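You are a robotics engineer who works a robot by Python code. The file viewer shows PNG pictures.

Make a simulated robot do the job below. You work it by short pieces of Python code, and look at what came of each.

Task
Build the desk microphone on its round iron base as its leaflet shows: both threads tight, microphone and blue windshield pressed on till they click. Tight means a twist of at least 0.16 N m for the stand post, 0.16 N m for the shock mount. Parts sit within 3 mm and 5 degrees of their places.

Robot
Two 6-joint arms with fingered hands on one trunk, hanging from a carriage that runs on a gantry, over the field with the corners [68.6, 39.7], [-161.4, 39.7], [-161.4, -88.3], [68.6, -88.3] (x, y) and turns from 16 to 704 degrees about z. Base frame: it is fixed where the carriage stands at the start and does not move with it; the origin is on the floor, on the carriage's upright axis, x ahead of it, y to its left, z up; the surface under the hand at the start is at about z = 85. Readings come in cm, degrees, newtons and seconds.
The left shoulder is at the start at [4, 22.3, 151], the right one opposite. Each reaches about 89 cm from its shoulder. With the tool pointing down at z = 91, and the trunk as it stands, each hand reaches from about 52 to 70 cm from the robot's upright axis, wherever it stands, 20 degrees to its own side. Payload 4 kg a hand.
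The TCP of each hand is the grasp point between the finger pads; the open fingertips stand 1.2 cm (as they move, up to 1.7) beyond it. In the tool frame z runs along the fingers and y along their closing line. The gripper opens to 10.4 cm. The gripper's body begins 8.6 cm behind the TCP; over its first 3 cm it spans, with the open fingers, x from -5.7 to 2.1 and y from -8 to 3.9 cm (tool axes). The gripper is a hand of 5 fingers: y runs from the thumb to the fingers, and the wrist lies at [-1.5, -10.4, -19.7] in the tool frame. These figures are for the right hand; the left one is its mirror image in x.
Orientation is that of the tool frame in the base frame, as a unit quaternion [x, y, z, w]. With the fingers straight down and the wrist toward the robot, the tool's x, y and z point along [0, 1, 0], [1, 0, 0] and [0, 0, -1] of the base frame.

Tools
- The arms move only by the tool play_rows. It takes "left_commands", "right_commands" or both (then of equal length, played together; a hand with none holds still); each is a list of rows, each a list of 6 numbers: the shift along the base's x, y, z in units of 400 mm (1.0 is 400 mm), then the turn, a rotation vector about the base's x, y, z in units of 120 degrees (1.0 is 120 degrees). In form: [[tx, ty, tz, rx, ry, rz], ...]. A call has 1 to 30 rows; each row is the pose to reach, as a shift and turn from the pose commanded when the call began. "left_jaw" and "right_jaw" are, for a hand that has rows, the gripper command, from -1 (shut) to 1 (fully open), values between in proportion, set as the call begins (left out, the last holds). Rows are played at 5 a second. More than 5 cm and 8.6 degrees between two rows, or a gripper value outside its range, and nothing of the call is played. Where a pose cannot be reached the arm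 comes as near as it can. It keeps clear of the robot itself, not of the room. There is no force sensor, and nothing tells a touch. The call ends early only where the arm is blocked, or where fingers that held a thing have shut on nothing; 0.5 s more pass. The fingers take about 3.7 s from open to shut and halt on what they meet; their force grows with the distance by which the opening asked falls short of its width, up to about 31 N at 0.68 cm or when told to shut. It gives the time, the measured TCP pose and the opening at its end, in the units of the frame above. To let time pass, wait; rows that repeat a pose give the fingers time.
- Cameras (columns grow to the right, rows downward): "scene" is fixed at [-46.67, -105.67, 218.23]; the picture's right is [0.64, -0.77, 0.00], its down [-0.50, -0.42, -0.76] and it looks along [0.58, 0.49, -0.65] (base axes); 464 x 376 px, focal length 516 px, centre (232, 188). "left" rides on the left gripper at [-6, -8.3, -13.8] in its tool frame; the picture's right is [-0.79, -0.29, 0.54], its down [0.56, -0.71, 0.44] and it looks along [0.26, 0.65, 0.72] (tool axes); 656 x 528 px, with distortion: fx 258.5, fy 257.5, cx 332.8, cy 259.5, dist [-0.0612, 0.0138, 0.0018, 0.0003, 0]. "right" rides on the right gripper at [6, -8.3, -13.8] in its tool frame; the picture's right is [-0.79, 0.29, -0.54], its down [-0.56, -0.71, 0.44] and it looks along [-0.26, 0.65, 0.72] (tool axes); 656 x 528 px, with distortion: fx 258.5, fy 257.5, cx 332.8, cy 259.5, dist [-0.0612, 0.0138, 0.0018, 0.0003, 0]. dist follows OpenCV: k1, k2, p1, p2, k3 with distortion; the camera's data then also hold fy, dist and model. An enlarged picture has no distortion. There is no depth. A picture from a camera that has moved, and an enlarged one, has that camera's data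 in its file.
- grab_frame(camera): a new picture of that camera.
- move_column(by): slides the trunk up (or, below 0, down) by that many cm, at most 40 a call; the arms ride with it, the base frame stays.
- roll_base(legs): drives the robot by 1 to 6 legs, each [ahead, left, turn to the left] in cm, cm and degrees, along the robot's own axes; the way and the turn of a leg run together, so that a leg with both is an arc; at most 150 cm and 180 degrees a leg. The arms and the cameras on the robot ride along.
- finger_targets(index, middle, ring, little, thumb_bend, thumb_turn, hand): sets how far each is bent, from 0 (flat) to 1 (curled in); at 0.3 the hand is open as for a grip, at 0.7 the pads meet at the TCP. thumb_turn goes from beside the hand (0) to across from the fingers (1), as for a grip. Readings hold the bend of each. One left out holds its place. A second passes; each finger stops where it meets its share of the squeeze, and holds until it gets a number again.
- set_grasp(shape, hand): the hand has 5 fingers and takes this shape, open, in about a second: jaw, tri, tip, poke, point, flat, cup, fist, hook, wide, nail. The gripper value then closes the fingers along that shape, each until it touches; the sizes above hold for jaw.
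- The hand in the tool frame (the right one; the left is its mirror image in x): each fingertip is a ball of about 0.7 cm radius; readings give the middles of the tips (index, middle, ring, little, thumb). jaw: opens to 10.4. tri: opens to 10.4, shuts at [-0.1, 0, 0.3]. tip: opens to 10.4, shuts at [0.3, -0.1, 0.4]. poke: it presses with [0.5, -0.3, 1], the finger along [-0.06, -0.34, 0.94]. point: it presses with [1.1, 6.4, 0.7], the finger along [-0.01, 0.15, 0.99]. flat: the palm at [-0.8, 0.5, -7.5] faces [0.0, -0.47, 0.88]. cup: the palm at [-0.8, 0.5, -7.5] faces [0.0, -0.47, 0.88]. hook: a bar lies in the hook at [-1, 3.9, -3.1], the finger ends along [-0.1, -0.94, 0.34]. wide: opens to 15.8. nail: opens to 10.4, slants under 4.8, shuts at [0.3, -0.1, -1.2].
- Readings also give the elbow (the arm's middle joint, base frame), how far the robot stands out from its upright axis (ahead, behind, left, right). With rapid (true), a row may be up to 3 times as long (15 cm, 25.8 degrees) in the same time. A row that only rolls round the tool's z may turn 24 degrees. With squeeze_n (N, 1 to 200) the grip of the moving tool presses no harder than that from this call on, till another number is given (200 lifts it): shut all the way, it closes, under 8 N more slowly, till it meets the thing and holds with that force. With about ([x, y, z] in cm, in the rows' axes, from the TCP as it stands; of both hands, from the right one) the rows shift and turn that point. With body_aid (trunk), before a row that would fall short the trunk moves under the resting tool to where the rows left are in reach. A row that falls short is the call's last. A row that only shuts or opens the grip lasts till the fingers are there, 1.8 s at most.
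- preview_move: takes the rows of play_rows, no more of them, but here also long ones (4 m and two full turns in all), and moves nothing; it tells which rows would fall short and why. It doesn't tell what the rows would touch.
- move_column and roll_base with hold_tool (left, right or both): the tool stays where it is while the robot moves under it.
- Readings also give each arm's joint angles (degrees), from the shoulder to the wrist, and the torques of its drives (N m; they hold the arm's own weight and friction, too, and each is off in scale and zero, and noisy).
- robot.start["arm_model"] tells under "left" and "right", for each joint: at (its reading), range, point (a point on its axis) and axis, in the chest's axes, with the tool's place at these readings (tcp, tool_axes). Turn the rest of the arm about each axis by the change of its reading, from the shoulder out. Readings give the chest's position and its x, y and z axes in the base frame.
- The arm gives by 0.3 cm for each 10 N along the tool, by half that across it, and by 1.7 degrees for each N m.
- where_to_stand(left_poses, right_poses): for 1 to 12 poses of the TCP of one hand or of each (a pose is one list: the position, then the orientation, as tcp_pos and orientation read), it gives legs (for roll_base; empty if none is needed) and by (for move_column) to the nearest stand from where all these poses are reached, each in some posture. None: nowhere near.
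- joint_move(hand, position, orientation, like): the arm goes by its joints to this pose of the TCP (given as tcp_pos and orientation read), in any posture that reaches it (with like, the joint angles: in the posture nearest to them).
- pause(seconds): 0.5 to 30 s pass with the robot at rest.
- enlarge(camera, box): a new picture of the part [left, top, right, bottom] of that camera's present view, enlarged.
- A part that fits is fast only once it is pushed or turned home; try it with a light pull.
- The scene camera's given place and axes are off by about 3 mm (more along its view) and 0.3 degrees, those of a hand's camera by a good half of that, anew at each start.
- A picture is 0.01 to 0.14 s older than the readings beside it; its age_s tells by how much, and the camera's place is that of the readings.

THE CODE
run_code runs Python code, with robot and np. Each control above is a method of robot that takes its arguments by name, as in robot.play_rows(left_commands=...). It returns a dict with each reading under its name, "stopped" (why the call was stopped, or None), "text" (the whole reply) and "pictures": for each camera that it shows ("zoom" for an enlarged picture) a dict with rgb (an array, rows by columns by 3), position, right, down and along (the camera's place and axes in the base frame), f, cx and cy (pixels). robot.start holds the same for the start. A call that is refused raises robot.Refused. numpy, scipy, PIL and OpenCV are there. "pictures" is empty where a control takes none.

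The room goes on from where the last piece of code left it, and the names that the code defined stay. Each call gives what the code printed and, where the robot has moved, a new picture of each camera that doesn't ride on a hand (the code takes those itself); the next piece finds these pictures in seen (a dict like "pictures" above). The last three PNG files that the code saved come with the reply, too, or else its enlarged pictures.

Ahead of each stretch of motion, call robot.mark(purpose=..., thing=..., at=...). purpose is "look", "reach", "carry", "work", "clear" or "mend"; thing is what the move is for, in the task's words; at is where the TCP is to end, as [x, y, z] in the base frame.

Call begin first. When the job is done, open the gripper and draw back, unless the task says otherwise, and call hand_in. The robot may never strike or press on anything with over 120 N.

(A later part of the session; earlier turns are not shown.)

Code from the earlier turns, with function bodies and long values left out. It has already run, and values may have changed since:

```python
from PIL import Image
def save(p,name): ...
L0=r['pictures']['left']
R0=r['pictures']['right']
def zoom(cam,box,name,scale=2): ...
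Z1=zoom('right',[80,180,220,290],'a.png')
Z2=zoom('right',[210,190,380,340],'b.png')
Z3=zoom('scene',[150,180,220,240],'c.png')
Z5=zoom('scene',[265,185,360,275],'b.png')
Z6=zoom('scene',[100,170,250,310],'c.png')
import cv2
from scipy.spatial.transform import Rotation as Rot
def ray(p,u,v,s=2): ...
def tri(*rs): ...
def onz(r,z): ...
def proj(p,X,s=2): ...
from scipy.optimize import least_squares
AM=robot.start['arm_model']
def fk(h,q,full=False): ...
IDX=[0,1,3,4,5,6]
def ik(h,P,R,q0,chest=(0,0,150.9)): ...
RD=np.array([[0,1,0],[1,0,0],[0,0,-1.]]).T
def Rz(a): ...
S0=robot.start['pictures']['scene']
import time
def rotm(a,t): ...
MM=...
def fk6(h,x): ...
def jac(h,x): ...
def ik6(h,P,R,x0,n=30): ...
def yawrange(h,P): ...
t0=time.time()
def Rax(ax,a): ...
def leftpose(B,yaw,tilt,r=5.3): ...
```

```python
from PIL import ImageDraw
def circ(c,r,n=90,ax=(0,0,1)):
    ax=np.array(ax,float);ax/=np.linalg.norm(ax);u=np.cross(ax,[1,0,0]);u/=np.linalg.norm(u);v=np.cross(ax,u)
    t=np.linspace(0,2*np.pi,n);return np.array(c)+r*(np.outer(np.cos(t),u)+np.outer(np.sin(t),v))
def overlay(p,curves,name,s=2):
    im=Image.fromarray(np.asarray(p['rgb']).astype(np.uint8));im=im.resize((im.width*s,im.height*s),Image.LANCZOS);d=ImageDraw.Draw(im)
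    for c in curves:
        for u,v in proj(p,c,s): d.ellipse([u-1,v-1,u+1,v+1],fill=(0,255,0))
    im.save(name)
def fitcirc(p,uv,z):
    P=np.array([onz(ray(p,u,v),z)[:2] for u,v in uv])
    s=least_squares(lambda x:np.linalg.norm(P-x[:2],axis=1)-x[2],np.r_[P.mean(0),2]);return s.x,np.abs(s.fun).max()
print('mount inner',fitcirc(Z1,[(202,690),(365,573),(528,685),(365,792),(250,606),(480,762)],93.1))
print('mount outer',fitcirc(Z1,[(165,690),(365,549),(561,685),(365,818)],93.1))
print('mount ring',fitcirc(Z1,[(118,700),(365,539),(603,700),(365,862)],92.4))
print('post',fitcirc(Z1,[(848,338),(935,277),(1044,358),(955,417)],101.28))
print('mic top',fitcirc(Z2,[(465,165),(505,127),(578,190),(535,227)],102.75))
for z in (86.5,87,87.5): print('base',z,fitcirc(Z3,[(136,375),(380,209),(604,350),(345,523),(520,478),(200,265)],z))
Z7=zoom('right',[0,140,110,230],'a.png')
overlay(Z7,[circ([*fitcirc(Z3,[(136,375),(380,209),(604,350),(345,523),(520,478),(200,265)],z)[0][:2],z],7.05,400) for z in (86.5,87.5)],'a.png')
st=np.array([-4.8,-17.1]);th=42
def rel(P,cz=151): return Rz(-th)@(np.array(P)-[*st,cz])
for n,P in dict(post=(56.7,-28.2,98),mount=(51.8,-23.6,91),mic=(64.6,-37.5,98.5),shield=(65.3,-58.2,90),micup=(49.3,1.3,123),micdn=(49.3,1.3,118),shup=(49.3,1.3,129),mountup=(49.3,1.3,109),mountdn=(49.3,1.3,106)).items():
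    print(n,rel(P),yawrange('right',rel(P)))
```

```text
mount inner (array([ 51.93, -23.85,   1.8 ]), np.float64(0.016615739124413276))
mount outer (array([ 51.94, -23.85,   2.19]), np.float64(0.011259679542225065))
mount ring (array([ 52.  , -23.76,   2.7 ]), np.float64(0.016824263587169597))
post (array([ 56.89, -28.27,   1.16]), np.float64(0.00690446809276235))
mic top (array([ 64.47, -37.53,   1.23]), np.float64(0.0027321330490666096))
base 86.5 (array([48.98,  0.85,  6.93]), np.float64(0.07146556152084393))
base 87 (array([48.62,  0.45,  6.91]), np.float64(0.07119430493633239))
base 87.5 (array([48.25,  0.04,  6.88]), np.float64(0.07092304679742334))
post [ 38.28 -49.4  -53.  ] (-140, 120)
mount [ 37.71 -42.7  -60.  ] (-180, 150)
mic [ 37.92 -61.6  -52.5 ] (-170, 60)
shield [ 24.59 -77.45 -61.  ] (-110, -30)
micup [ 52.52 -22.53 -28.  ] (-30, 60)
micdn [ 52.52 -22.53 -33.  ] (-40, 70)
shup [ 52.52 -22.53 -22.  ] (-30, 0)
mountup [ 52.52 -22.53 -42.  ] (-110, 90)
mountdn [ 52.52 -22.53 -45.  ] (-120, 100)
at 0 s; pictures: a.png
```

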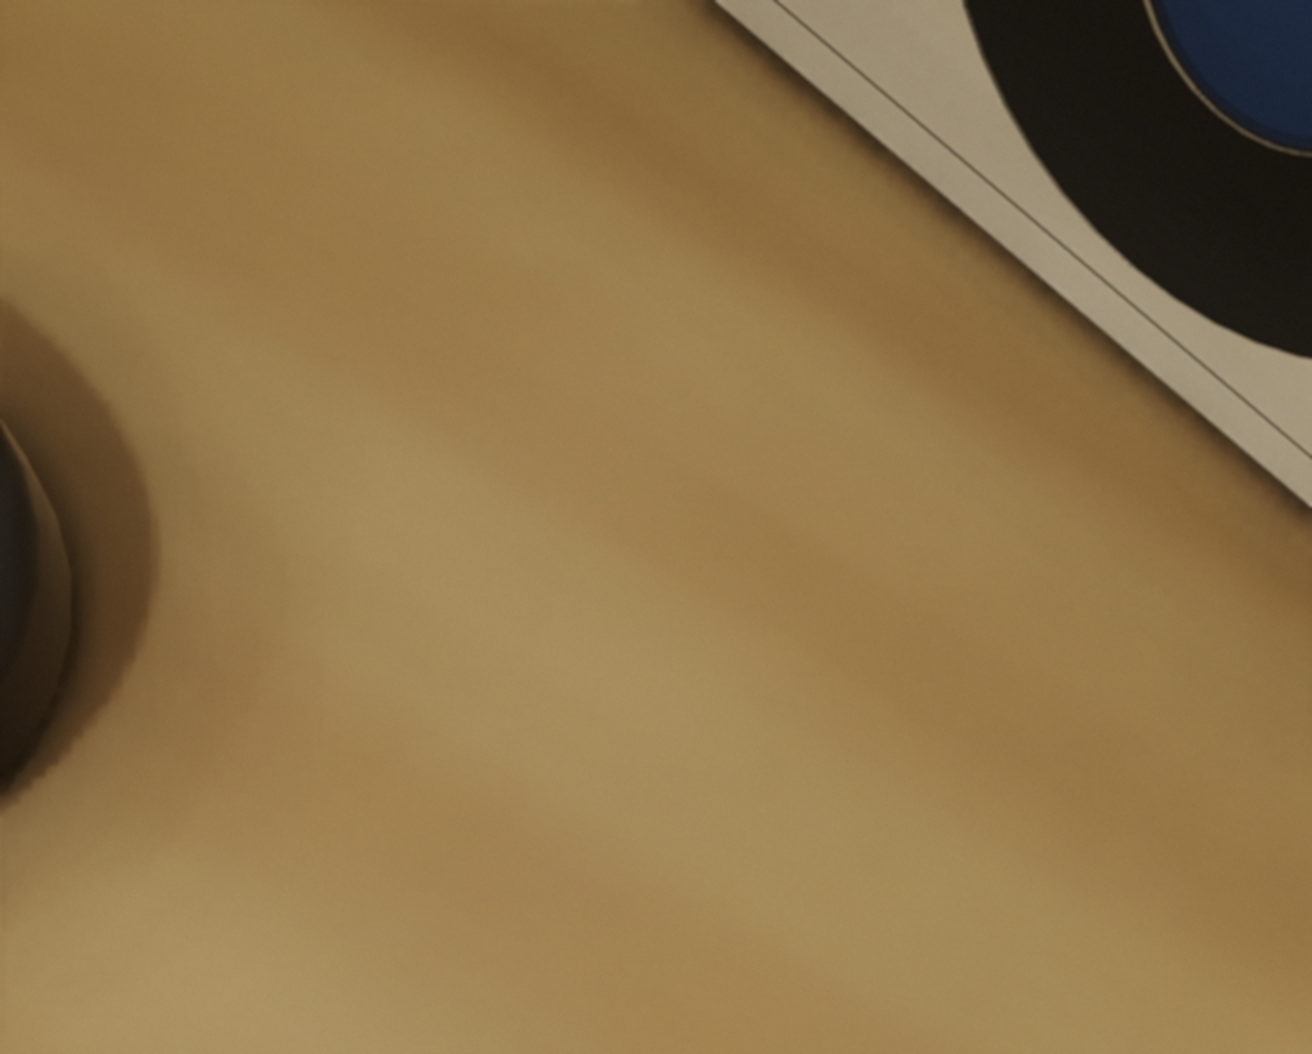

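```python
for z in (86,87,87.5,88,88.5,89):
    c=fitcirc(Z3,[(136,375),(380,209),(604,350),(345,523),(520,478),(200,265)],z)[0]
    print(z,c,[round(np.linalg.norm(onz(ray(Z7,u,v),z)[:2]-c[:2]),2) for u,v in [(0,425),(35,540),(20,650)]],[round(np.linalg.norm(onz(ray(Z7,u,v),z-1.3)[:2]-c[:2]),2) for u,v in [(50,500),(70,600),(40,730)]])
```

```text
86 [49.34  1.26  6.96] [np.float64(7.25), np.float64(7.48), np.float64(7.73)] [np.float64(7.27), np.float64(7.4), np.float64(7.62)]
87 [48.62  0.45  6.91] [np.float64(7.53), np.float64(7.69), np.float64(7.85)] [np.float64(7.54), np.float64(7.6), np.float64(7.72)]
87.5 [48.25  0.04  6.88] [np.float64(7.67), np.float64(7.8), np.float64(7.92)] [np.float64(7.68), np.float64(7.71), np.float64(7.77)]
88 [47.89 -0.36  6.85] [np.float64(7.81), np.float64(7.91), np.float64(7.99)] [np.float64(7.82), np.float64(7.82), np.float64(7.84)]
88.5 [47.53 -0.77  6.83] [np.float64(7.95), np.float64(8.02), np.float64(8.07)] [np.float64(7.96), np.float64(7.93), np.float64(7.91)]
89 [47.16 -1.17  6.8 ] [np.float64(8.09), np.float64(8.14), np.float64(8.16)] [np.float64(8.1), np.float64(8.05), np.float64(7.98)]
at 0 s; pictures: none, as the robot has not moved
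```

```python
def show(r,h='right'):
    print('t',r['time'],'stopped',r['stopped'])
    for k in ('tcp_pos','orientation','gripper_width','bend','fingertips','joint angles','joint torques'): print(' ',h,k,r[h+'_'+k])
goal=np.array([-5.2,-17.8,0]);a=Rz(-21)@goal/(np.sin(np.radians(21))/np.radians(21))
robot.mark(purpose='reach',thing='stand post',at=[56.8,-28.2,98.0])
r=robot.roll_base(legs=[[float(a[0]),float(a[1]),42]]);print(r['text'])
R1=robot.grab_frame(camera='right')['pictures']['right'];save(R1,'a.png')
L1=robot.grab_frame(camera='left')['pictures']['left'];save(L1,'b.png')
```

```text
time: 2.5
left_tcp_pos: [11.96, 53.23, 104.3]
left_orientation: [0.413, 0.911, 0.0, 0.0]
left_gripper_width: 10.4
left_shape: jaw
left_bend: [0.3, 0.3, 0.3, 0.3, 0.3, 0.98]
left_fingertips: [[-1.16, 5.83, 0.29], [0.97, 5.93, 0.36], [3.08, 5.88, -0.01], [5.51, 5.46, -1.86], [0.0, -5.93, 0.21]]
left_joint angles: [21.2, 20.6, 0.0, 77.8, 22.4, -62.8, -4.8]
left_joint torques: [16.48, 6.21, -0.51, 7.08, -0.91, 0.69, 0.03]
left_elbow: [-13.5, 20.4, 122.05]
right_tcp_pos: [59.45, -20.26, 117.12]
right_orientation: [0.413, 0.911, 0.0, 0.0]
right_gripper_width: 10.36
right_shape: jaw
right_bend: [0.3, 0.3, 0.3, 0.3, 0.3, 0.98]
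right_fingertips: [[1.08, 5.83, 0.25], [-1.02, 5.91, 0.43], [-3.05, 5.96, -0.05], [-5.51, 5.49, -1.69], [0.0, -5.91, 0.19]]
right_joint angles: [-5.1, 53.6, 0.0, 119.2, 40.0, -68.3, 25.0]
right_joint torques: [7.28, 14.07, -0.27, 4.98, -1.03, 0.74, 0.03]
right_elbow: [32.31, -51.99, 130.53]
trunk travel left (down, up): [-68.3, 11.7]
robot x, y, heading: [-4.82, -17.87, 41.3]
stands out: [66.9, 9.4, 48.7, 58.0]
chest position: [-4.81, -17.69, 150.97]
chest axes: [[0.7523, 0.6589, 0.0001], [-0.6589, 0.7523, 0.0], [-0.0001, 0.0, 1.0]]
at 2 s; pictures: scene, a.png, b.png
```

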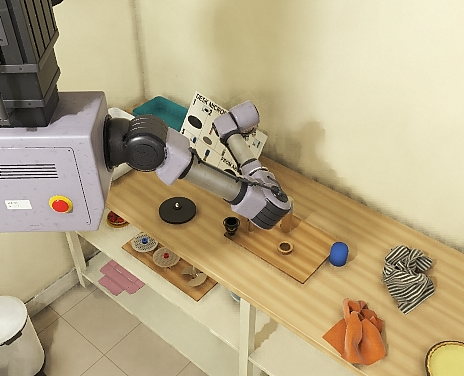

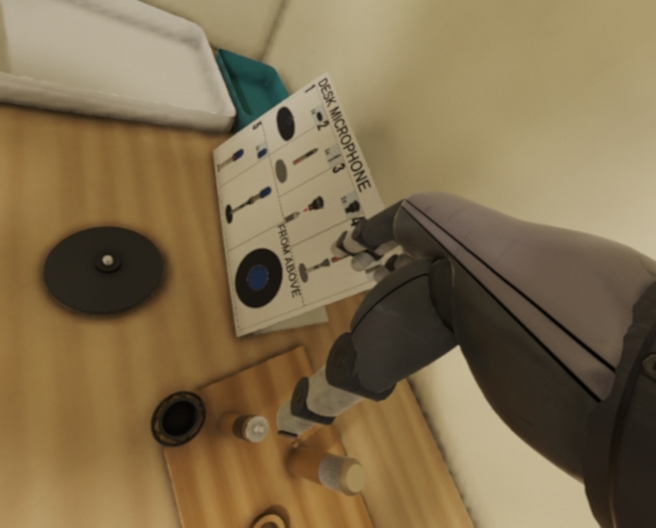

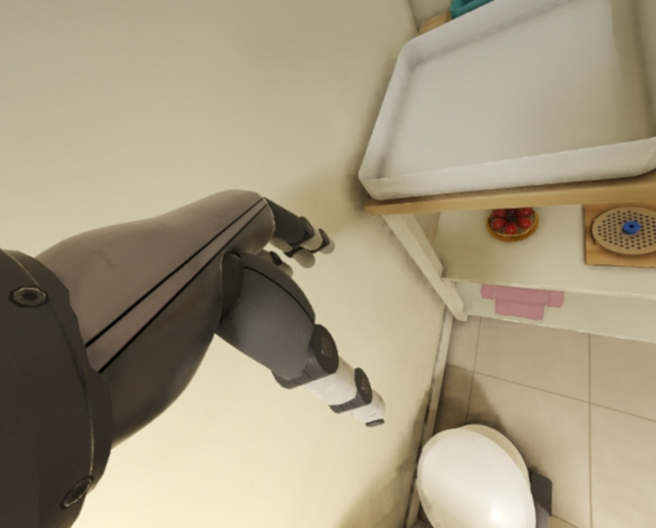

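```python
Z8=zoom('right',[40,215,170,320],'a.png')
Z9=zoom('right',[145,365,280,475],'b.png')
Z10=zoom('right',[270,420,380,508],'c.png')
for Z in (R1,Z8,Z9): print({k:(v.tolist() if hasattr(v,'tolist') else v) for k,v in Z.items() if k!='rgb'})
```

```text
{'position': [49.33, -21.24, 130.88], 'right': [0.7374, -0.4031, 0.542], 'down': [-0.162, -0.8846, -0.4373], 'along': [0.6558, 0.2347, -0.7176], 'f': 258.5, 'cx': 332.8, 'cy': 259.5, 'fy': 257.5, 'dist': [-0.0612, 0.0138, 0.0018, 0.0003, 0.0], 'model': 'radial', 'age_s': 0.047}
{'position': [49.33, -21.24, 130.88], 'right': [0.7374, -0.4031, 0.542], 'down': [-0.162, -0.8846, -0.4373], 'along': [0.6558, 0.2347, -0.7176], 'f': 1165.2, 'cx': 1407.6, 'cy': 228.5, 'age_s': 0.047}
{'position': [49.33, -21.24, 130.88], 'right': [0.7374, -0.4031, 0.542], 'down': [-0.162, -0.8846, -0.4373], 'along': [0.6558, 0.2347, -0.7176], 'f': 1123.7, 'cx': 876.3, 'cy': -465.1, 'age_s': 0.047}
at 2 s; pictures: a.png, b.png, c.png
```

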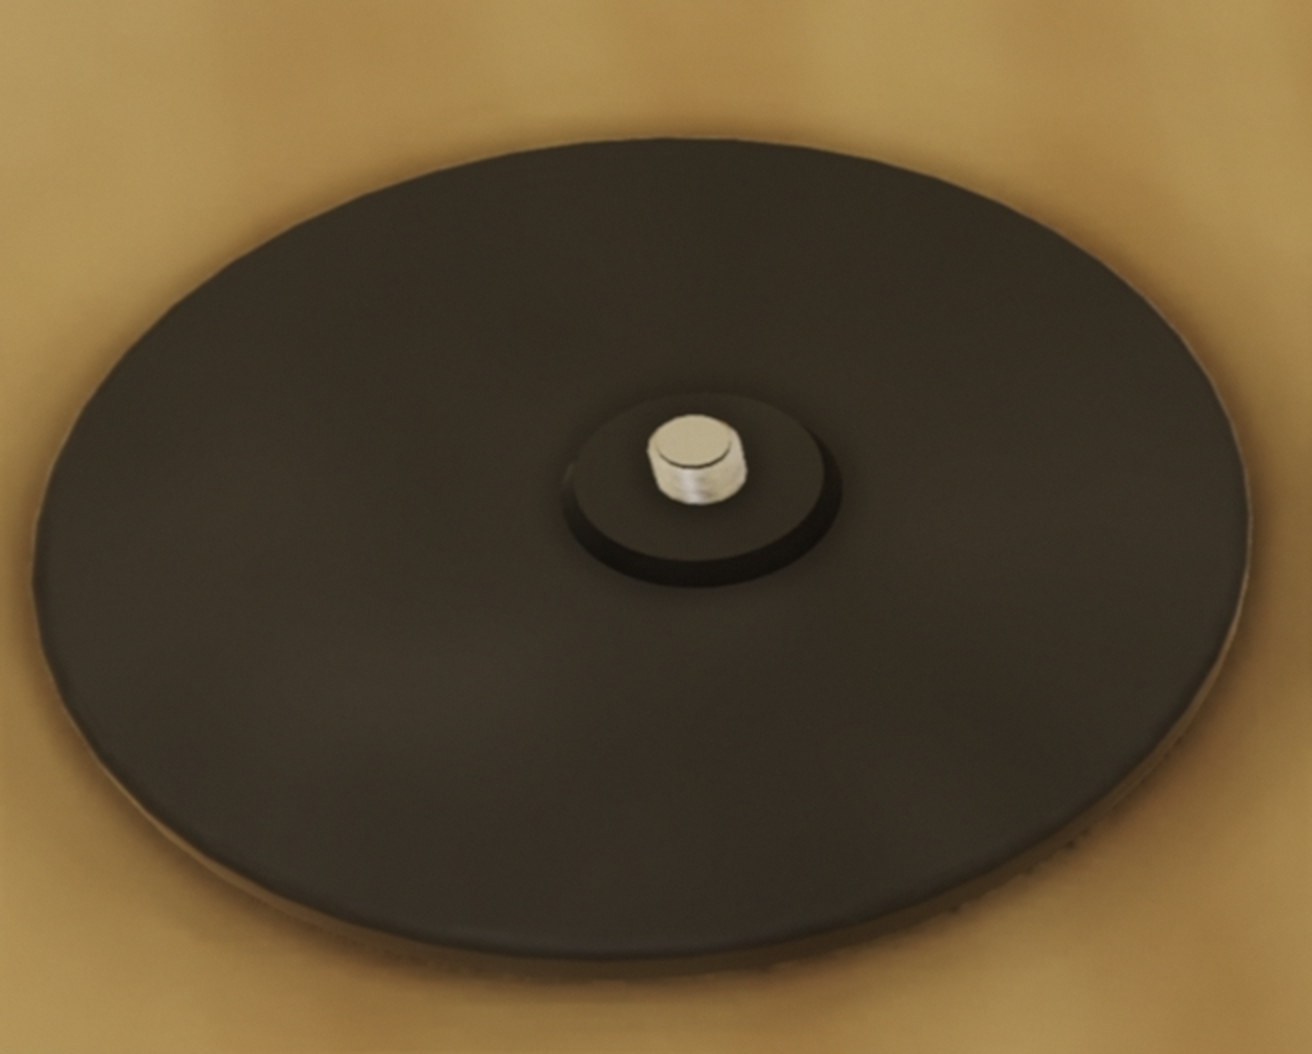

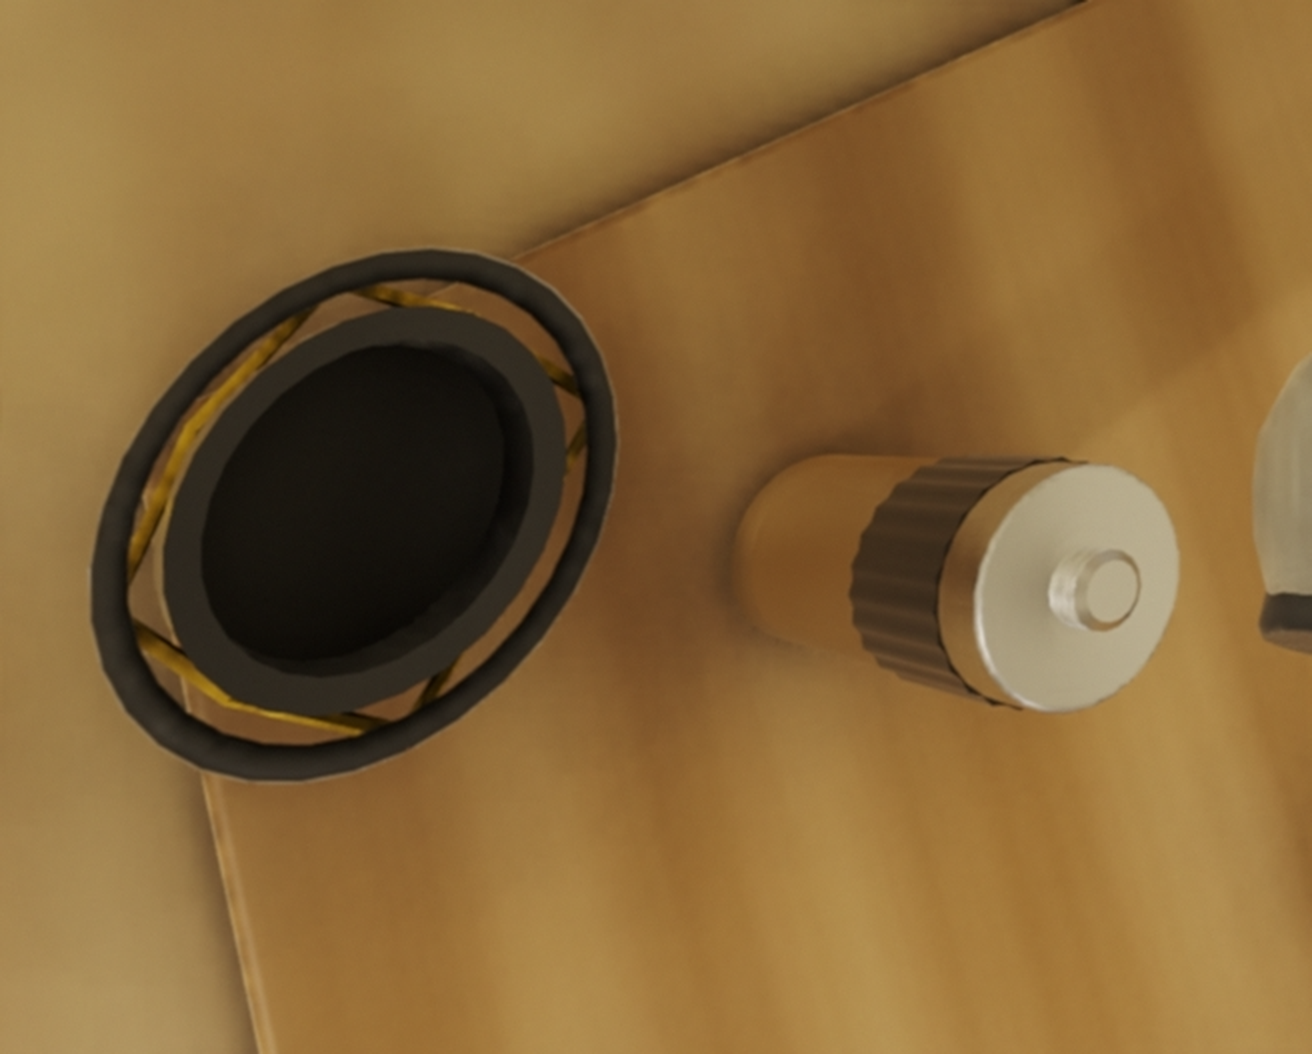

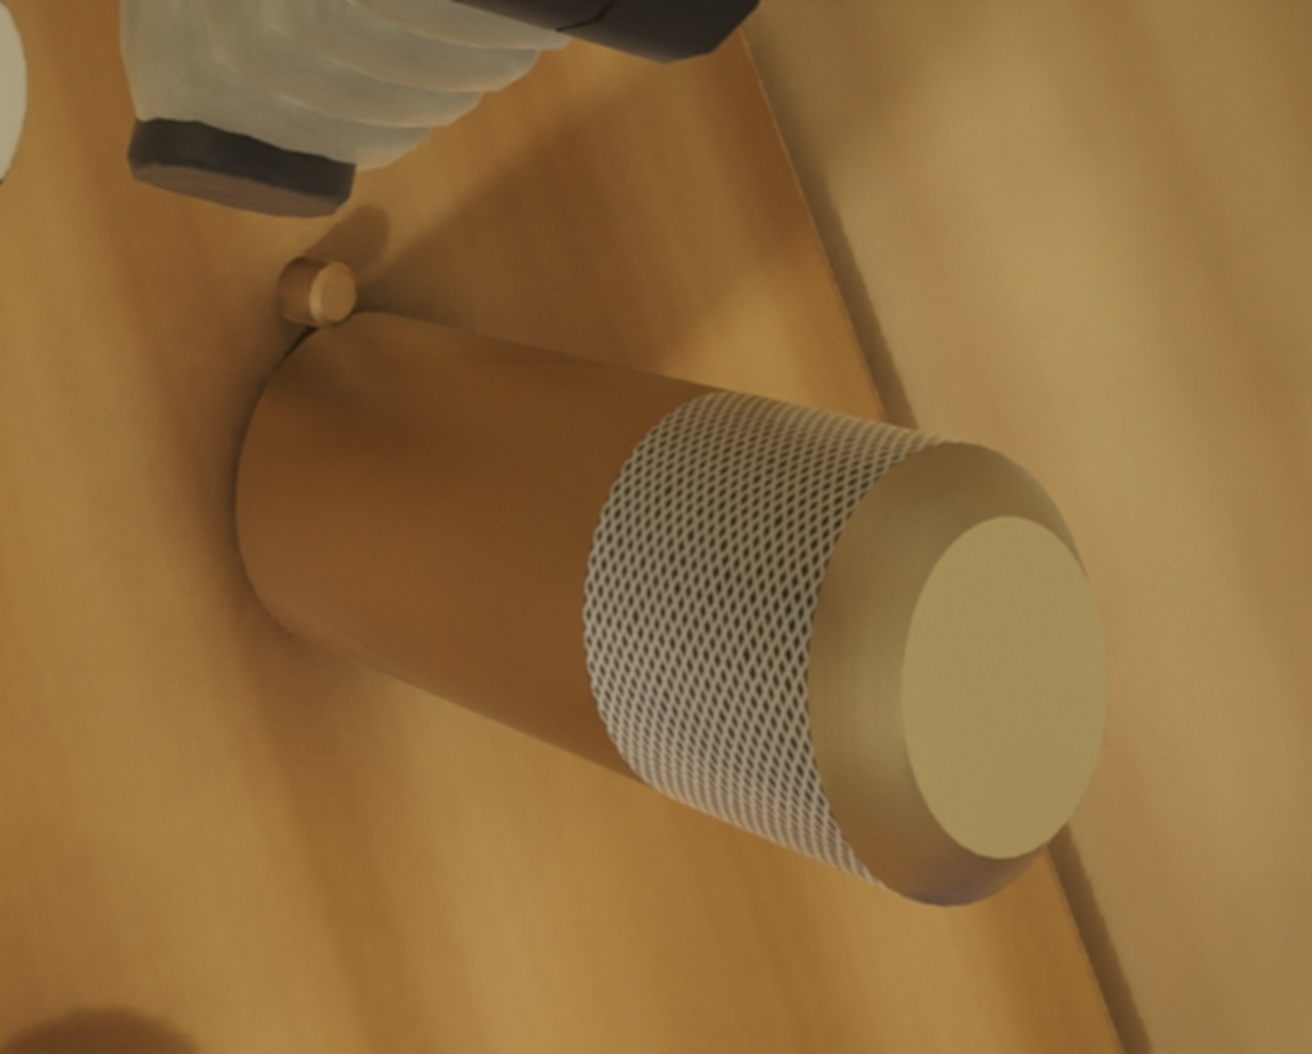

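```python
Z11=zoom('scene',[205,200,265,250],'a.png',3)
Z12=zoom('scene',[310,228,370,278],'b.png',3)
Z13=zoom('right',[205,70,385,240],'c.png',2)
```

```text
at 2 s; pictures: a.png, b.png, c.png
```

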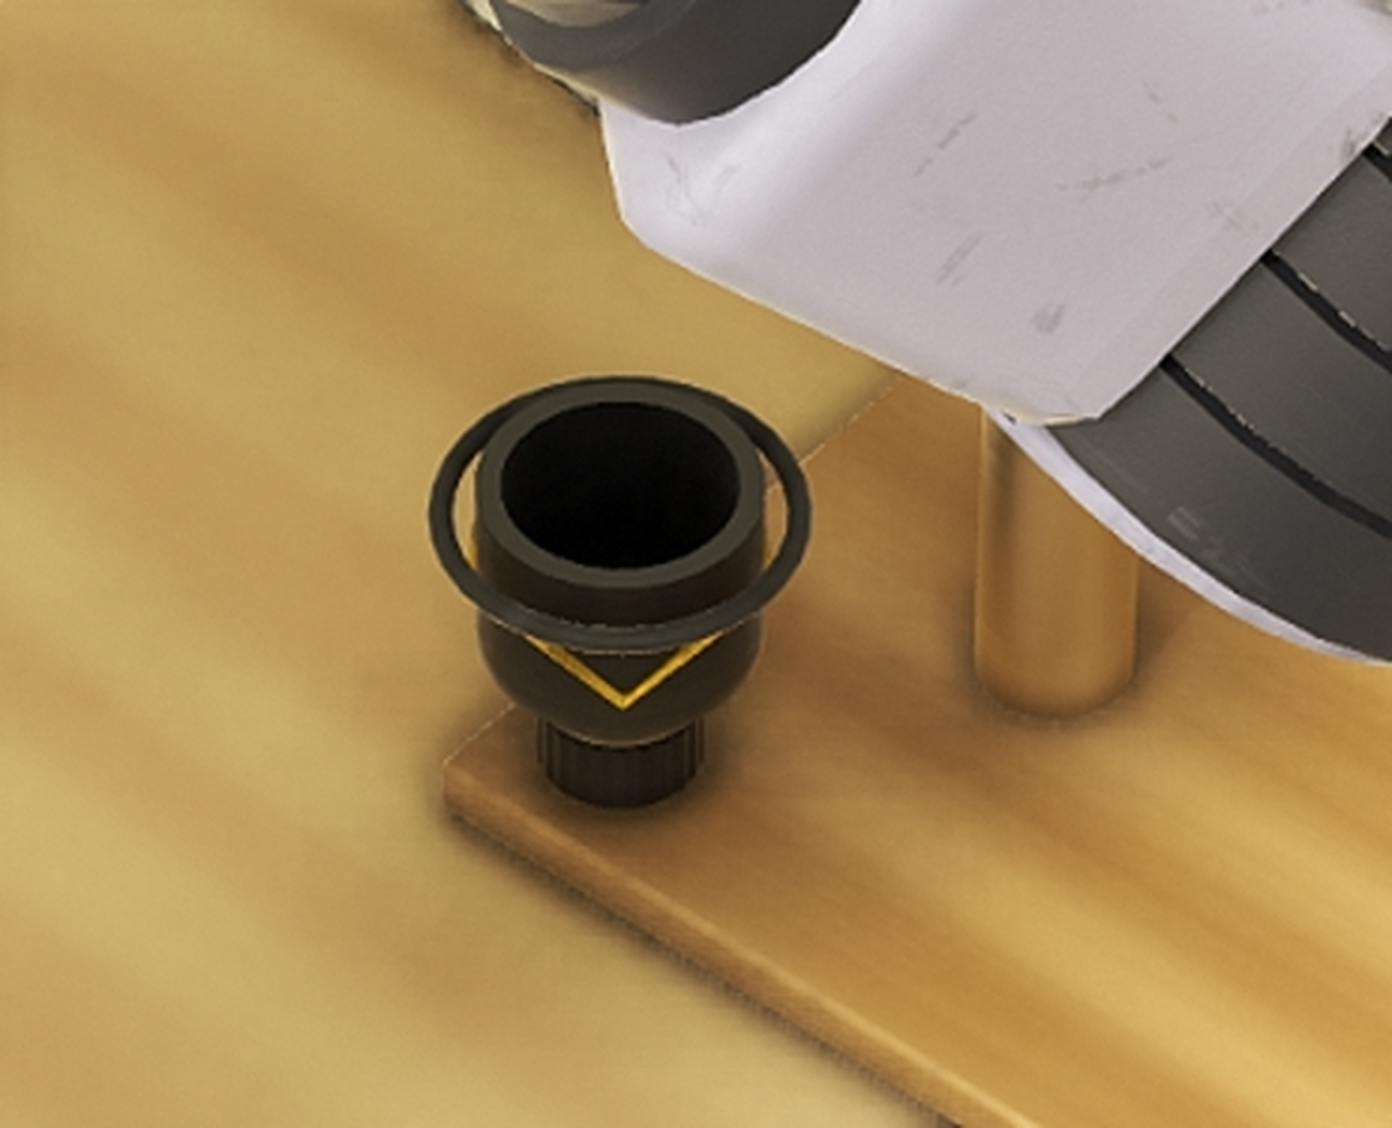

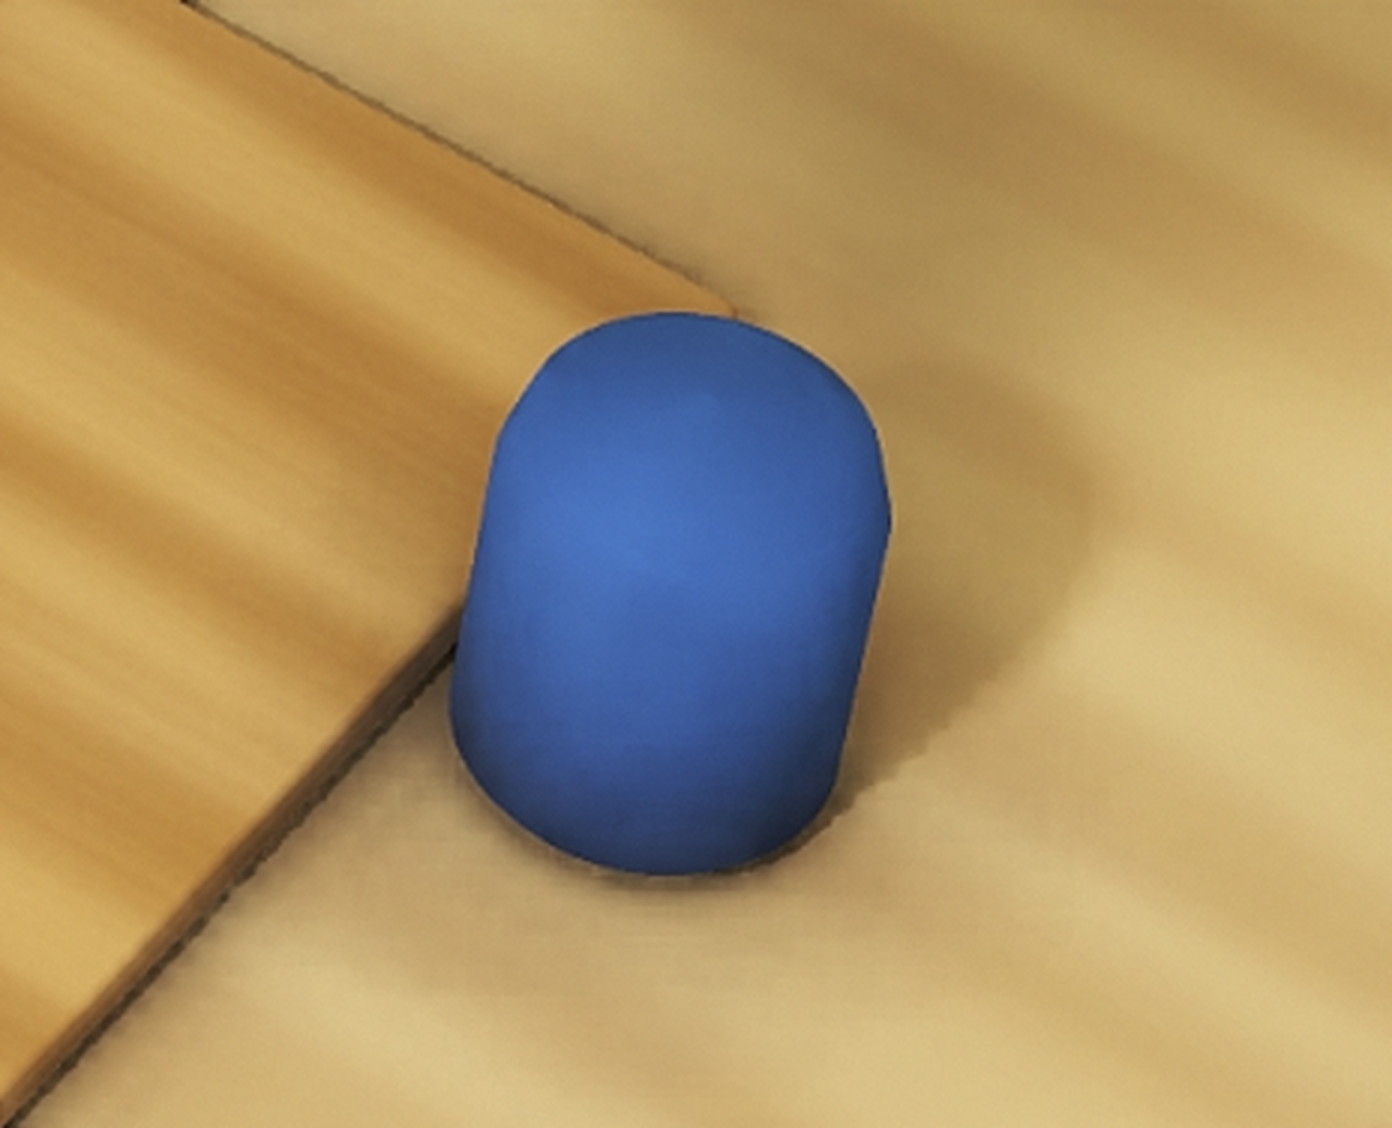

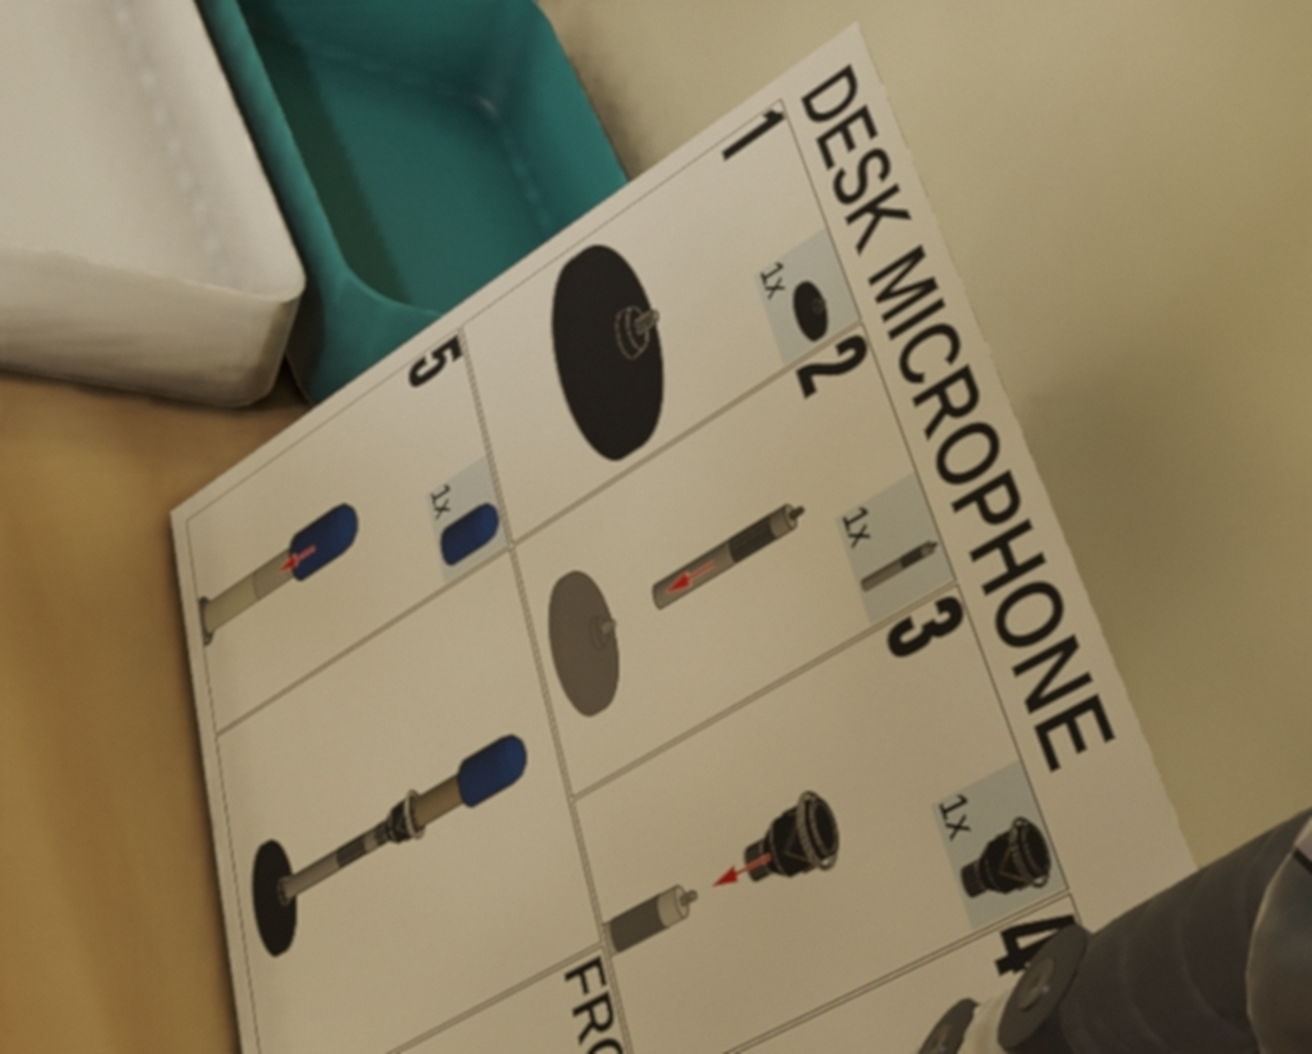

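```python
def fitc3(views,x0):
    def f(x): return np.concatenate([[np.linalg.norm(onz(ray(p,u,v,s),x[2])[:2]-x[:2])-x[3] for u,v in uv] for p,uv,s in views])
    s=least_squares(f,x0);return s.x,np.abs(s.fun).max().round(3)
print('post stud',tri(ray(Z1,957,301),ray(Z9,1111,591)))
pt1=[(848,338),(935,277),(1044,358),(955,417)];pt9=[(978,600),(1095,463),(1179,570),(1055,712)]
print('post top',fitc3([(Z1,pt1,2),(Z9,pt9,2)],[56.8,-28.2,101.3,1.16]))
mi1=[(202,690),(365,573),(528,685),(365,792),(250,606),(480,762)];mi9=[(201,560),(410,341),(533,462),(322,675)]
print('mount in',fitc3([(Z1,mi1,2),(Z9,mi9,2)],[51.9,-23.8,93.1,1.8]))
mt2=[(465,165),(505,127),(578,190),(535,227)];mt10=[(902,690),(1008,517),(1108,690),(1000,858)]
print('mic top',fitc3([(Z2,mt2,2),(Z10,mt10,2)],[64.5,-37.5,102.7,1.2]))
print('peg',tri(ray(Z2,259,407),ray(Z10,337,291)))
print('stud',tri(ray(Z8,695,441),ray(Z3,364,297)))
for z in (86.3,87,87.7): print('post bottom',z,fitcirc(Z1,[(795,725),(815,770),(872,790),(925,775),(950,745)],z),fitcirc(Z9,[(735,560),(755,495),(820,455),(765,628)],z))
for z in (86.3,87,87.7): print('mic bottom',z,fitcirc(Z2,[(253,465),(275,512),(325,532),(365,518)],z),fitcirc(Z10,[(236,500),(262,385),(310,330),(275,620)],z))
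for z in (86.5,87,87.5,88,88.5,89): print(z,'stud',onz(ray(Z8,695,441),z),'boss top',fitcirc(Z8,[(574,485),(705,392),(823,468),(690,561)],z)[0],'boss bot',fitcirc(Z8,[(562,505),(600,560),(695,587),(800,553),(843,485)],z)[0],'rim',fitcirc(Z8,[(35,580),(680,137),(1248,510),(610,962),(250,255),(1130,775),(200,858)],z)[0])
```

```text
post stud (array([ 58.01, -27.68, 100.65]), [0.01, 0.01])
post top (array([ 58.04, -27.67,  99.47,   1.23]), np.float64(0.039))
mount in (array([ 52.2 , -23.59,  92.4 ,   1.83]), np.float64(0.027))
mic top (array([ 65.64, -37.48, 101.45,   1.29]), np.float64(0.032))
peg (array([ 65.9 , -35.16,  87.62]), [0.01, 0.01])
stud (array([48.7 ,  0.01, 89.51]), [0.42, 0.42])
post bottom 86.3 (array([ 58.17, -27.52,   1.26]), np.float64(0.019483398539012597)) (array([ 58.1 , -27.65,   1.22]), np.float64(0.0288695397772738))
post bottom 87 (array([ 57.86, -27.69,   1.24]), np.float64(0.019178084465637513)) (array([ 57.96, -27.54,   1.21]), np.float64(0.028416227118437387))
post bottom 87.7 (array([ 57.55, -27.86,   1.22]), np.float64(0.018872770394286142)) (array([ 57.82, -27.44,   1.19]), np.float64(0.027962914461608257))
mic bottom 86.3 (array([ 65.91, -37.41,   1.75]), np.float64(0.004872588244363207)) (array([ 65.89, -37.63,   1.87]), np.float64(0.02566535407868531))
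mic bottom 87 (array([ 65.48, -37.43,   1.73]), np.float64(0.004796232482648488)) (array([ 65.63, -37.38,   1.84]), np.float64(0.025262353904761392))
mic bottom 87.7 (array([ 65.05, -37.44,   1.7 ]), np.float64(0.004719876721853478)) (array([ 65.37, -37.12,   1.81]), np.float64(0.02485935371305037))
86.5 stud [48.82  1.08 86.5 ] boss top [48.81  0.48  1.46] boss bot [48.81  0.22  1.64] rim [48.82 -0.35  6.99]
87 stud [48.82  0.83 87.  ] boss top [48.81  0.23  1.45] boss bot [48.82 -0.02  1.62] rim [48.83 -0.59  6.91]
87.5 stud [48.83  0.58 87.5 ] boss top [48.82 -0.01  1.43] boss bot [48.82 -0.26  1.6 ] rim [48.83 -0.82  6.83]
88 stud [48.83  0.33 88.  ] boss top [48.82 -0.26  1.41] boss bot [48.83 -0.51  1.58] rim [48.84 -1.06  6.75]
88.5 stud [48.84  0.08 88.5 ] boss top [48.83 -0.5   1.4 ] boss bot [48.84 -0.75  1.56] rim [48.84 -1.29  6.67]
89 stud [48.85 -0.17 89.  ] boss top [48.84 -0.75  1.38] boss bot [48.84 -0.99  1.55] rim [48.85 -1.53  6.59]
at 2 s; pictures: none, as the robot has not moved
```

```python
from scipy.spatial.transform import Slerp
from scipy.interpolate import PchipInterpolator
TH=41.22;CH=np.array([-4.81,-17.75,151.0])
cmd={'right':[np.array([59.45,-20.22,117.08]),Rz(TH)@RD],'left':[np.array([11.85,53.23,104.38]),Rz(TH)@RD]}
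def Y(a): return Rz(TH+a)@RD
def ease(n):
    v=np.minimum(1,np.minimum(np.arange(1,n+1),np.arange(n,0,-1))/2.5);return np.cumsum(v)/v.sum()
def path(h,wps,v=4.0,w=7.5,n=None,start=None):
    s0=start or cmd[h]
    Ps=np.array([s0[0]]+[np.array(p,float) for p,_ in wps]);Rs=Rot.from_matrix([s0[1]]+[R for _,R in wps])
    d=[max(np.linalg.norm(Ps[i+1]-Ps[i])/v,np.degrees((Rs[i+1]*Rs[i].inv()).magnitude())/w,1e-3) for i in range(len(wps))]
    t=np.r_[0,np.cumsum(d)];fp=PchipInterpolator(t,Ps);fr=Slerp(t,Rs)
    tt=np.linspace(0,t[-1],400);PP=fp(tt);RR=fr(tt)
    ds=np.maximum(np.linalg.norm(np.diff(PP,axis=0),axis=1)/v,np.degrees((RR[1:]*RR[:-1].inv()).magnitude())/w)+1e-9;s=np.r_[0,np.cumsum(ds)]
    n=n or int(np.ceil(s[-1]+1.6))
    ti=np.clip(np.interp(ease(n)*s[-1],s,tt),0,t[-1])
    return [(fp(x),fr(x).as_matrix()) for x in ti]
def torows(h,ps):
    return [np.r_[(p-cmd[h][0])/40,np.degrees(Rot.from_matrix(R@cmd[h][1].T).as_rotvec())/120].round(6).tolist() for p,R in ps]
LOG=[]
def meas(r,h): return np.array(r[h+'_tcp_pos']),Rot.from_quat(r[h+'_orientation']).as_matrix()
def rep(r,h):
    p,R=meas(r,h)
    print(h,'t',r['time'],'stop',r['stopped'],'pos',p,'err',p-cmd[h][0],'rot err',np.degrees(Rot.from_matrix(R@cmd[h][1].T).as_rotvec()),'w',r[h+'_gripper_width'],'\n   q',r[h+'_joint angles'],'tau',r[h+'_joint torques'],'chest',r['chest position'])
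def play(right=None,left=None,preview=False,quiet=False,**kw):
    global last
    a={}
    if right is not None:a['right_commands']=torows('right',right)
    if left is not None:a['left_commands']=torows('left',left)
    if preview:
        r=robot.preview_move(**a);print(r['text']);return r
    r=robot.play_rows(**a,**kw);last=r
    for h,ps in (('right',right),('left',left)):
        if ps is not None:
            cmd[h]=[np.array(ps[-1][0]),ps[-1][1]]
            if not quiet:rep(r,h)
    LOG.append(({k:v for k,v in r.items() if k!='pictures'},{h:(cmd[h][0].copy(),cmd[h][1].copy()) for h in cmd}))
    if r['stopped']: print('STOPPED',r['text'])
    return r
def jaw(w): return float(np.clip(w/5.2-1,-1,1))
B=np.array([48.83,-0.35])
PL,RL=leftpose(B,TH-68,14,5.2)
lp=path('left',[([24,24,101],Rz(TH-45)@Rax('y',-9)@RD),(PL+[0,0,4],RL)])
POST=np.array([58.04,-27.67])
rp=path('right',[([*POST,104],Y(45))],n=len(lp))
print(len(lp),PL);play(rp,lp,preview=True)
```

```text
17 [34.97  5.53 82.99]
left hand would fall short: row 11, 12, 13, 14, 15, 16, 17 (row 11: the arm would meet the robot's body; short by 3.7 cm and 4.0 degrees; no clear posture reaches the last pose from here; with body_aid the robot looks for a place from which the rows are in reach)
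left fingertips at the last pose, as now bent (base frame): [[39.5, 2.0, 88.1], [40.6, 3.8, 88.0], [41.4, 5.7, 88.4], [41.8, 8.2, 90.1], [29.9, 8.1, 85.4]]
right fingertips at the last pose, as now bent (base frame): [[57.4, -21.8, 103.7], [59.5, -21.8, 103.6], [61.6, -21.9, 104.0], [63.9, -22.5, 105.8], [57.7, -33.5, 103.8]]
at 2 s; pictures: scene
```

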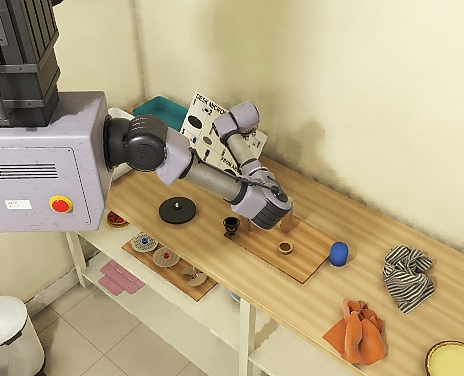

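```python
def toch(P,R): return Rz(-TH)@(np.array(P)-CH),Rz(-TH)@R
x=MM['left']['at']
for i,(p,R) in enumerate(lp):
    x,e=ik6('left',*toch(p,R),x);print(i+1,x.round(0),round(e,2))
for yaw in (-60,-70,-80,-90):
  for tilt in (14,25):
    P_,R_=leftpose(B,TH+yaw,tilt,6.0)
    x_,e=ik6('left',*toch(P_,R_),x);print(yaw,tilt,x_.round(0),round(e,2))
    if e<.1:
        t=robot.preview_move(left_commands=torows('left',path('left',[(P_,R_)])))['text'];print('   ',t.split('\n')[0])
```

```text
1 [ 20.  20.  80.  23. -63.  -6.] 0.0
2 [ 17.  18.  85.  23. -65.  -8.] 0.0
3 [ 14.  16.  91.  24. -66. -11.] 0.0
4 [ 11.  13.  95.  24. -67. -16.] 0.0
5 [  9.   9.  98.  24. -68. -20.] 0.0
6 [  7.   5. 100.  24. -69. -26.] 0.0
7 [  6.   1. 101.  25. -70. -32.] 0.0
8 [  5.  -3. 102.  25. -71. -39.] 0.0
9 [  4.  -7. 101.  25. -72. -46.] 0.0
10 [  4. -12. 100.  24. -72. -51.] 0.0
11 [  3. -15.  96.  23. -71. -56.] 0.0
12 [  3. -18.  92.  23. -69. -61.] 0.0
13 [  4. -20.  86.  23. -66. -66.] 0.0
14 [  6. -21.  79.  25. -62. -71.] 0.0
15 [  8. -22.  70.  27. -58. -76.] 0.17
16 [ 11. -22.  61.  30. -54. -80.] 0.42
17 [ 13. -22.  56.  31. -52. -83.] 0.38
-60 14 [ 11. -22.  51.  35. -39. -84.] 0.49
-60 25 [  22.  -15.   26.   77.  -36. -120.] 0.01
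    left hand would fall short: row 13, 14, 15, 16, 17 (row 13: the arm would meet the robot's body; short by 3.2 cm and 4.0 degrees; no clear posture reaches the last pose from here; with body_aid the robot looks for a place from which the rows are in reach)
-70 14 [ 22. -18.  36.  43. -45. -94.] 0.0
    left hand would fall short: row 12, 13, 14, 15, 16 (row 12: the arm would meet the robot's body; short by 2.2 cm and 3.0 degrees; another posture of the arm reaches the last pose; with body_aid the robot looks for a place from which the rows are in reach)
-70 25 [  32.  -12.   13.   76.  -42. -122.] 3.13
-80 14 [  41.  -15.    6.   54.  -43. -109.] 2.7
-80 25 [  38.  -11.    9.   68.  -48. -119.] 5.38
-90 14 [  44.  -14.    6.   47.  -50. -108.] 6.18
-90 25 [  42.  -11.    6.   60.  -54. -117.] 8.36
at 2 s; pictures: scene
```

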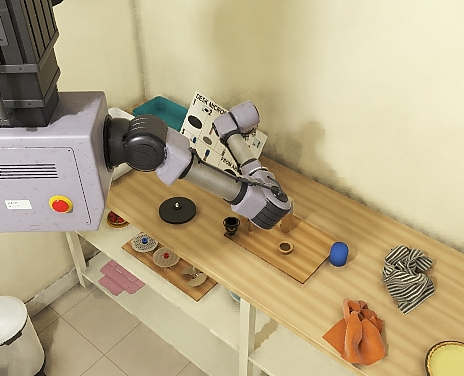

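```python
def fromch(p,R): return Rz(TH)@p+CH,Rz(TH)@R
def jpath(h,x0,x1,k=5): return [fromch(*fk6(h,np.array(x0)+(np.array(x1)-x0)*t)[:2]) for t in np.linspace(0,1,k+1)[1:]]
def pv(h,ps): return robot.preview_move(**{h+'_commands':torows(h,ps)})['text'].split('\n')[0]
for yaw,tilt,rr in [(-70,14,5.4),(-73,14,5.4),(-70,17,5.4),(-66,20,5.4),(-76,8,5.4)]:
    P_,R_=leftpose(B,TH+yaw,tilt,rr)
    xa,e=ik6('left',*toch(P_+[0,0,4],R_),x);xb,e2=ik6('left',*toch(P_,R_),xa)
    ps=path('left',jpath('left',MM['left']['at'],xa))+[(P_+[0,0,k],R_) for k in (3,2,1,0,-1)]
    print(yaw,tilt,xa.round(0),xb.round(0),round(e2,2),len(ps),pv('left',ps))
for z in (99,106):
    ps=[(np.array([*B,112]),Y(50))]+[(np.array([*B,z]),Y(a)) for a in range(120,-141,-10)]
    print(z,pv('right',ps))
    y=MM['right']['at']
    for (p,R),a in zip(ps,[50]+list(range(120,-141,-10))):
        y,e=ik6('right',*toch(p,R),y)
        if a%20==0:print(a,y.round(0),round(e,1))
```

```text
-70 14 [ 15. -21.  54.  33. -53. -84.] [ 24. -18.  33.  44. -43. -95.] 0.01 21 left hand would fall short: row 12, 13, 14, 15, 16, 17, 18, 19, 20, 21 (row 12: the arm would meet the robot's body; short by 1.5 cm and 2.0 degrees; no clear posture reaches the last pose from here; with body_aid the robot looks for a place from which the rows are in reach)
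-73 14 [ 18. -20.  50.  35. -55. -87.] [  33.  -17.   18.   52.  -41. -104.] 0.09 21 left hand would fall short: row 13, 14, 15, 16, 17, 18, 19, 20, 21 (row 13: the arm would meet the robot's body; short by 3.7 cm and 5.0 degrees; the last pose is in reach with the trunk moved by -5.0 cm; with body_aid the robot looks for a place from which the rows are in reach)
-70 17 [ 16. -20.  52.  39. -52. -89.] [  31.  -16.   19.   59.  -40. -108.] 0.04 21 left hand would fall short: row 13, 14, 15, 16, 17, 18, 19, 20, 21 (row 13: the arm would meet the robot's body; short by 3.8 cm and 5.0 degrees; no clear posture reaches the last pose from here; with body_aid the robot looks for a place from which the rows are in reach)
-66 20 [ 13. -20.  53.  43. -48. -90.] [  25.  -16.   26.   62.  -39. -108.] 0.0 22 left hand would fall short: row 13, 14, 15, 16, 17, 18, 19, 20, 21, 22 (row 13: the arm would meet the robot's body; short by 0.8 cm and 1.0 degrees; no clear posture reaches the last pose from here; with body_aid the robot looks for a place from which the rows are in reach)
-76 8 [ 20. -22.  50.  26. -58. -82.] [ 30. -19.  27.  36. -46. -91.] 0.0 21 left hand would fall short: row 12, 13, 14, 15, 16, 17, 18, 19, 20, 21 (row 12: the arm would meet the robot's body; short by 1.1 cm and 2.0 degrees; the last pose is in reach with the trunk moved by -5.0 cm; with body_aid the robot looks for a place from which the rows are in reach)
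99 right hand would fall short: row 16, 17, 18, 19, 20, 21, 22, 23, 24, 25, 26, 27, 28 (row 16: the arm would meet the robot's body; short by 0.0 cm and 5.0 degrees; another posture of the arm reaches the last pose; with body_aid the robot looks for a place from which the rows are in reach)
120 [  39.    3.   49.   35. -107. -117.] 0.0
100 [  31.    6.   64.   42. -101.  -97.] 0.0
80 [ 23.   7.  76.  43. -92. -78.] 0.0
60 [ 16.   6.  85.  38. -82. -60.] 0.0
40 [ 11.   3.  91.  27. -73. -41.] 0.0
20 [  7.  -2.  94.  11. -66. -22.] 0.0
0 [  6.  -8.  92.  -7. -61.  -0.] 0.0
-20 [  6. -12.  88. -26. -60.  24.] 0.0
-40 [  8. -16.  82. -42. -64.  48.] 0.0
-60 [ 13. -17.  74. -51. -73.  71.] 0.0
-80 [ 19. -17.  65. -54. -84.  91.] 0.0
-100 [ 26. -16.  54. -50. -95. 111.] 0.0
-120 [  34.  -15.   43.  -40. -103.  131.] 0.0
-140 [  43.  -13.   30.  -27. -107.  151.] 0.0
106 right hand would fall short: row 2, 3, 16, 17, 18, 19, 20, 21, 22, 23, 24, 25, 26, 27, 28 (row 2: joint 5 at its end (1 is at the shoulder); short by 1.0 cm and 14.0 degrees; the last pose is in reach with the trunk moved by 5.0 cm; with body_aid the robot looks for a place from which the rows are in reach)
120 [  37.    4.   67.   39. -114. -108.] 2.8
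100 [  30.    7.   78.   45. -111.  -88.] 0.0
80 [  23.    8.   88.   45. -101.  -70.] 0.0
60 [ 17.   7.  96.  39. -92. -52.] 0.0
40 [ 12.   4. 102.  27. -84. -35.] 0.0
20 [  9.  -2. 104.  10. -78. -19.] 0.0
0 [  8.  -9. 103.  -8. -74.  -2.] 0.0
-20 [  8. -15.  99. -26. -71.  18.] 0.0
-40 [ 10. -18.  93. -42. -74.  40.] 0.0
-60 [ 14. -20.  85. -52. -81.  62.] 0.0
-80 [ 20. -20.  76. -55. -92.  82.] 0.0
-100 [  26.  -18.   66.  -53. -103.  102.] 0.0
-120 [  33.  -16.   57.  -44. -113.  122.] 0.0
-140 [  39.  -14.   49.  -32. -114.  144.] 3.2
at 2 s; pictures: scene
```

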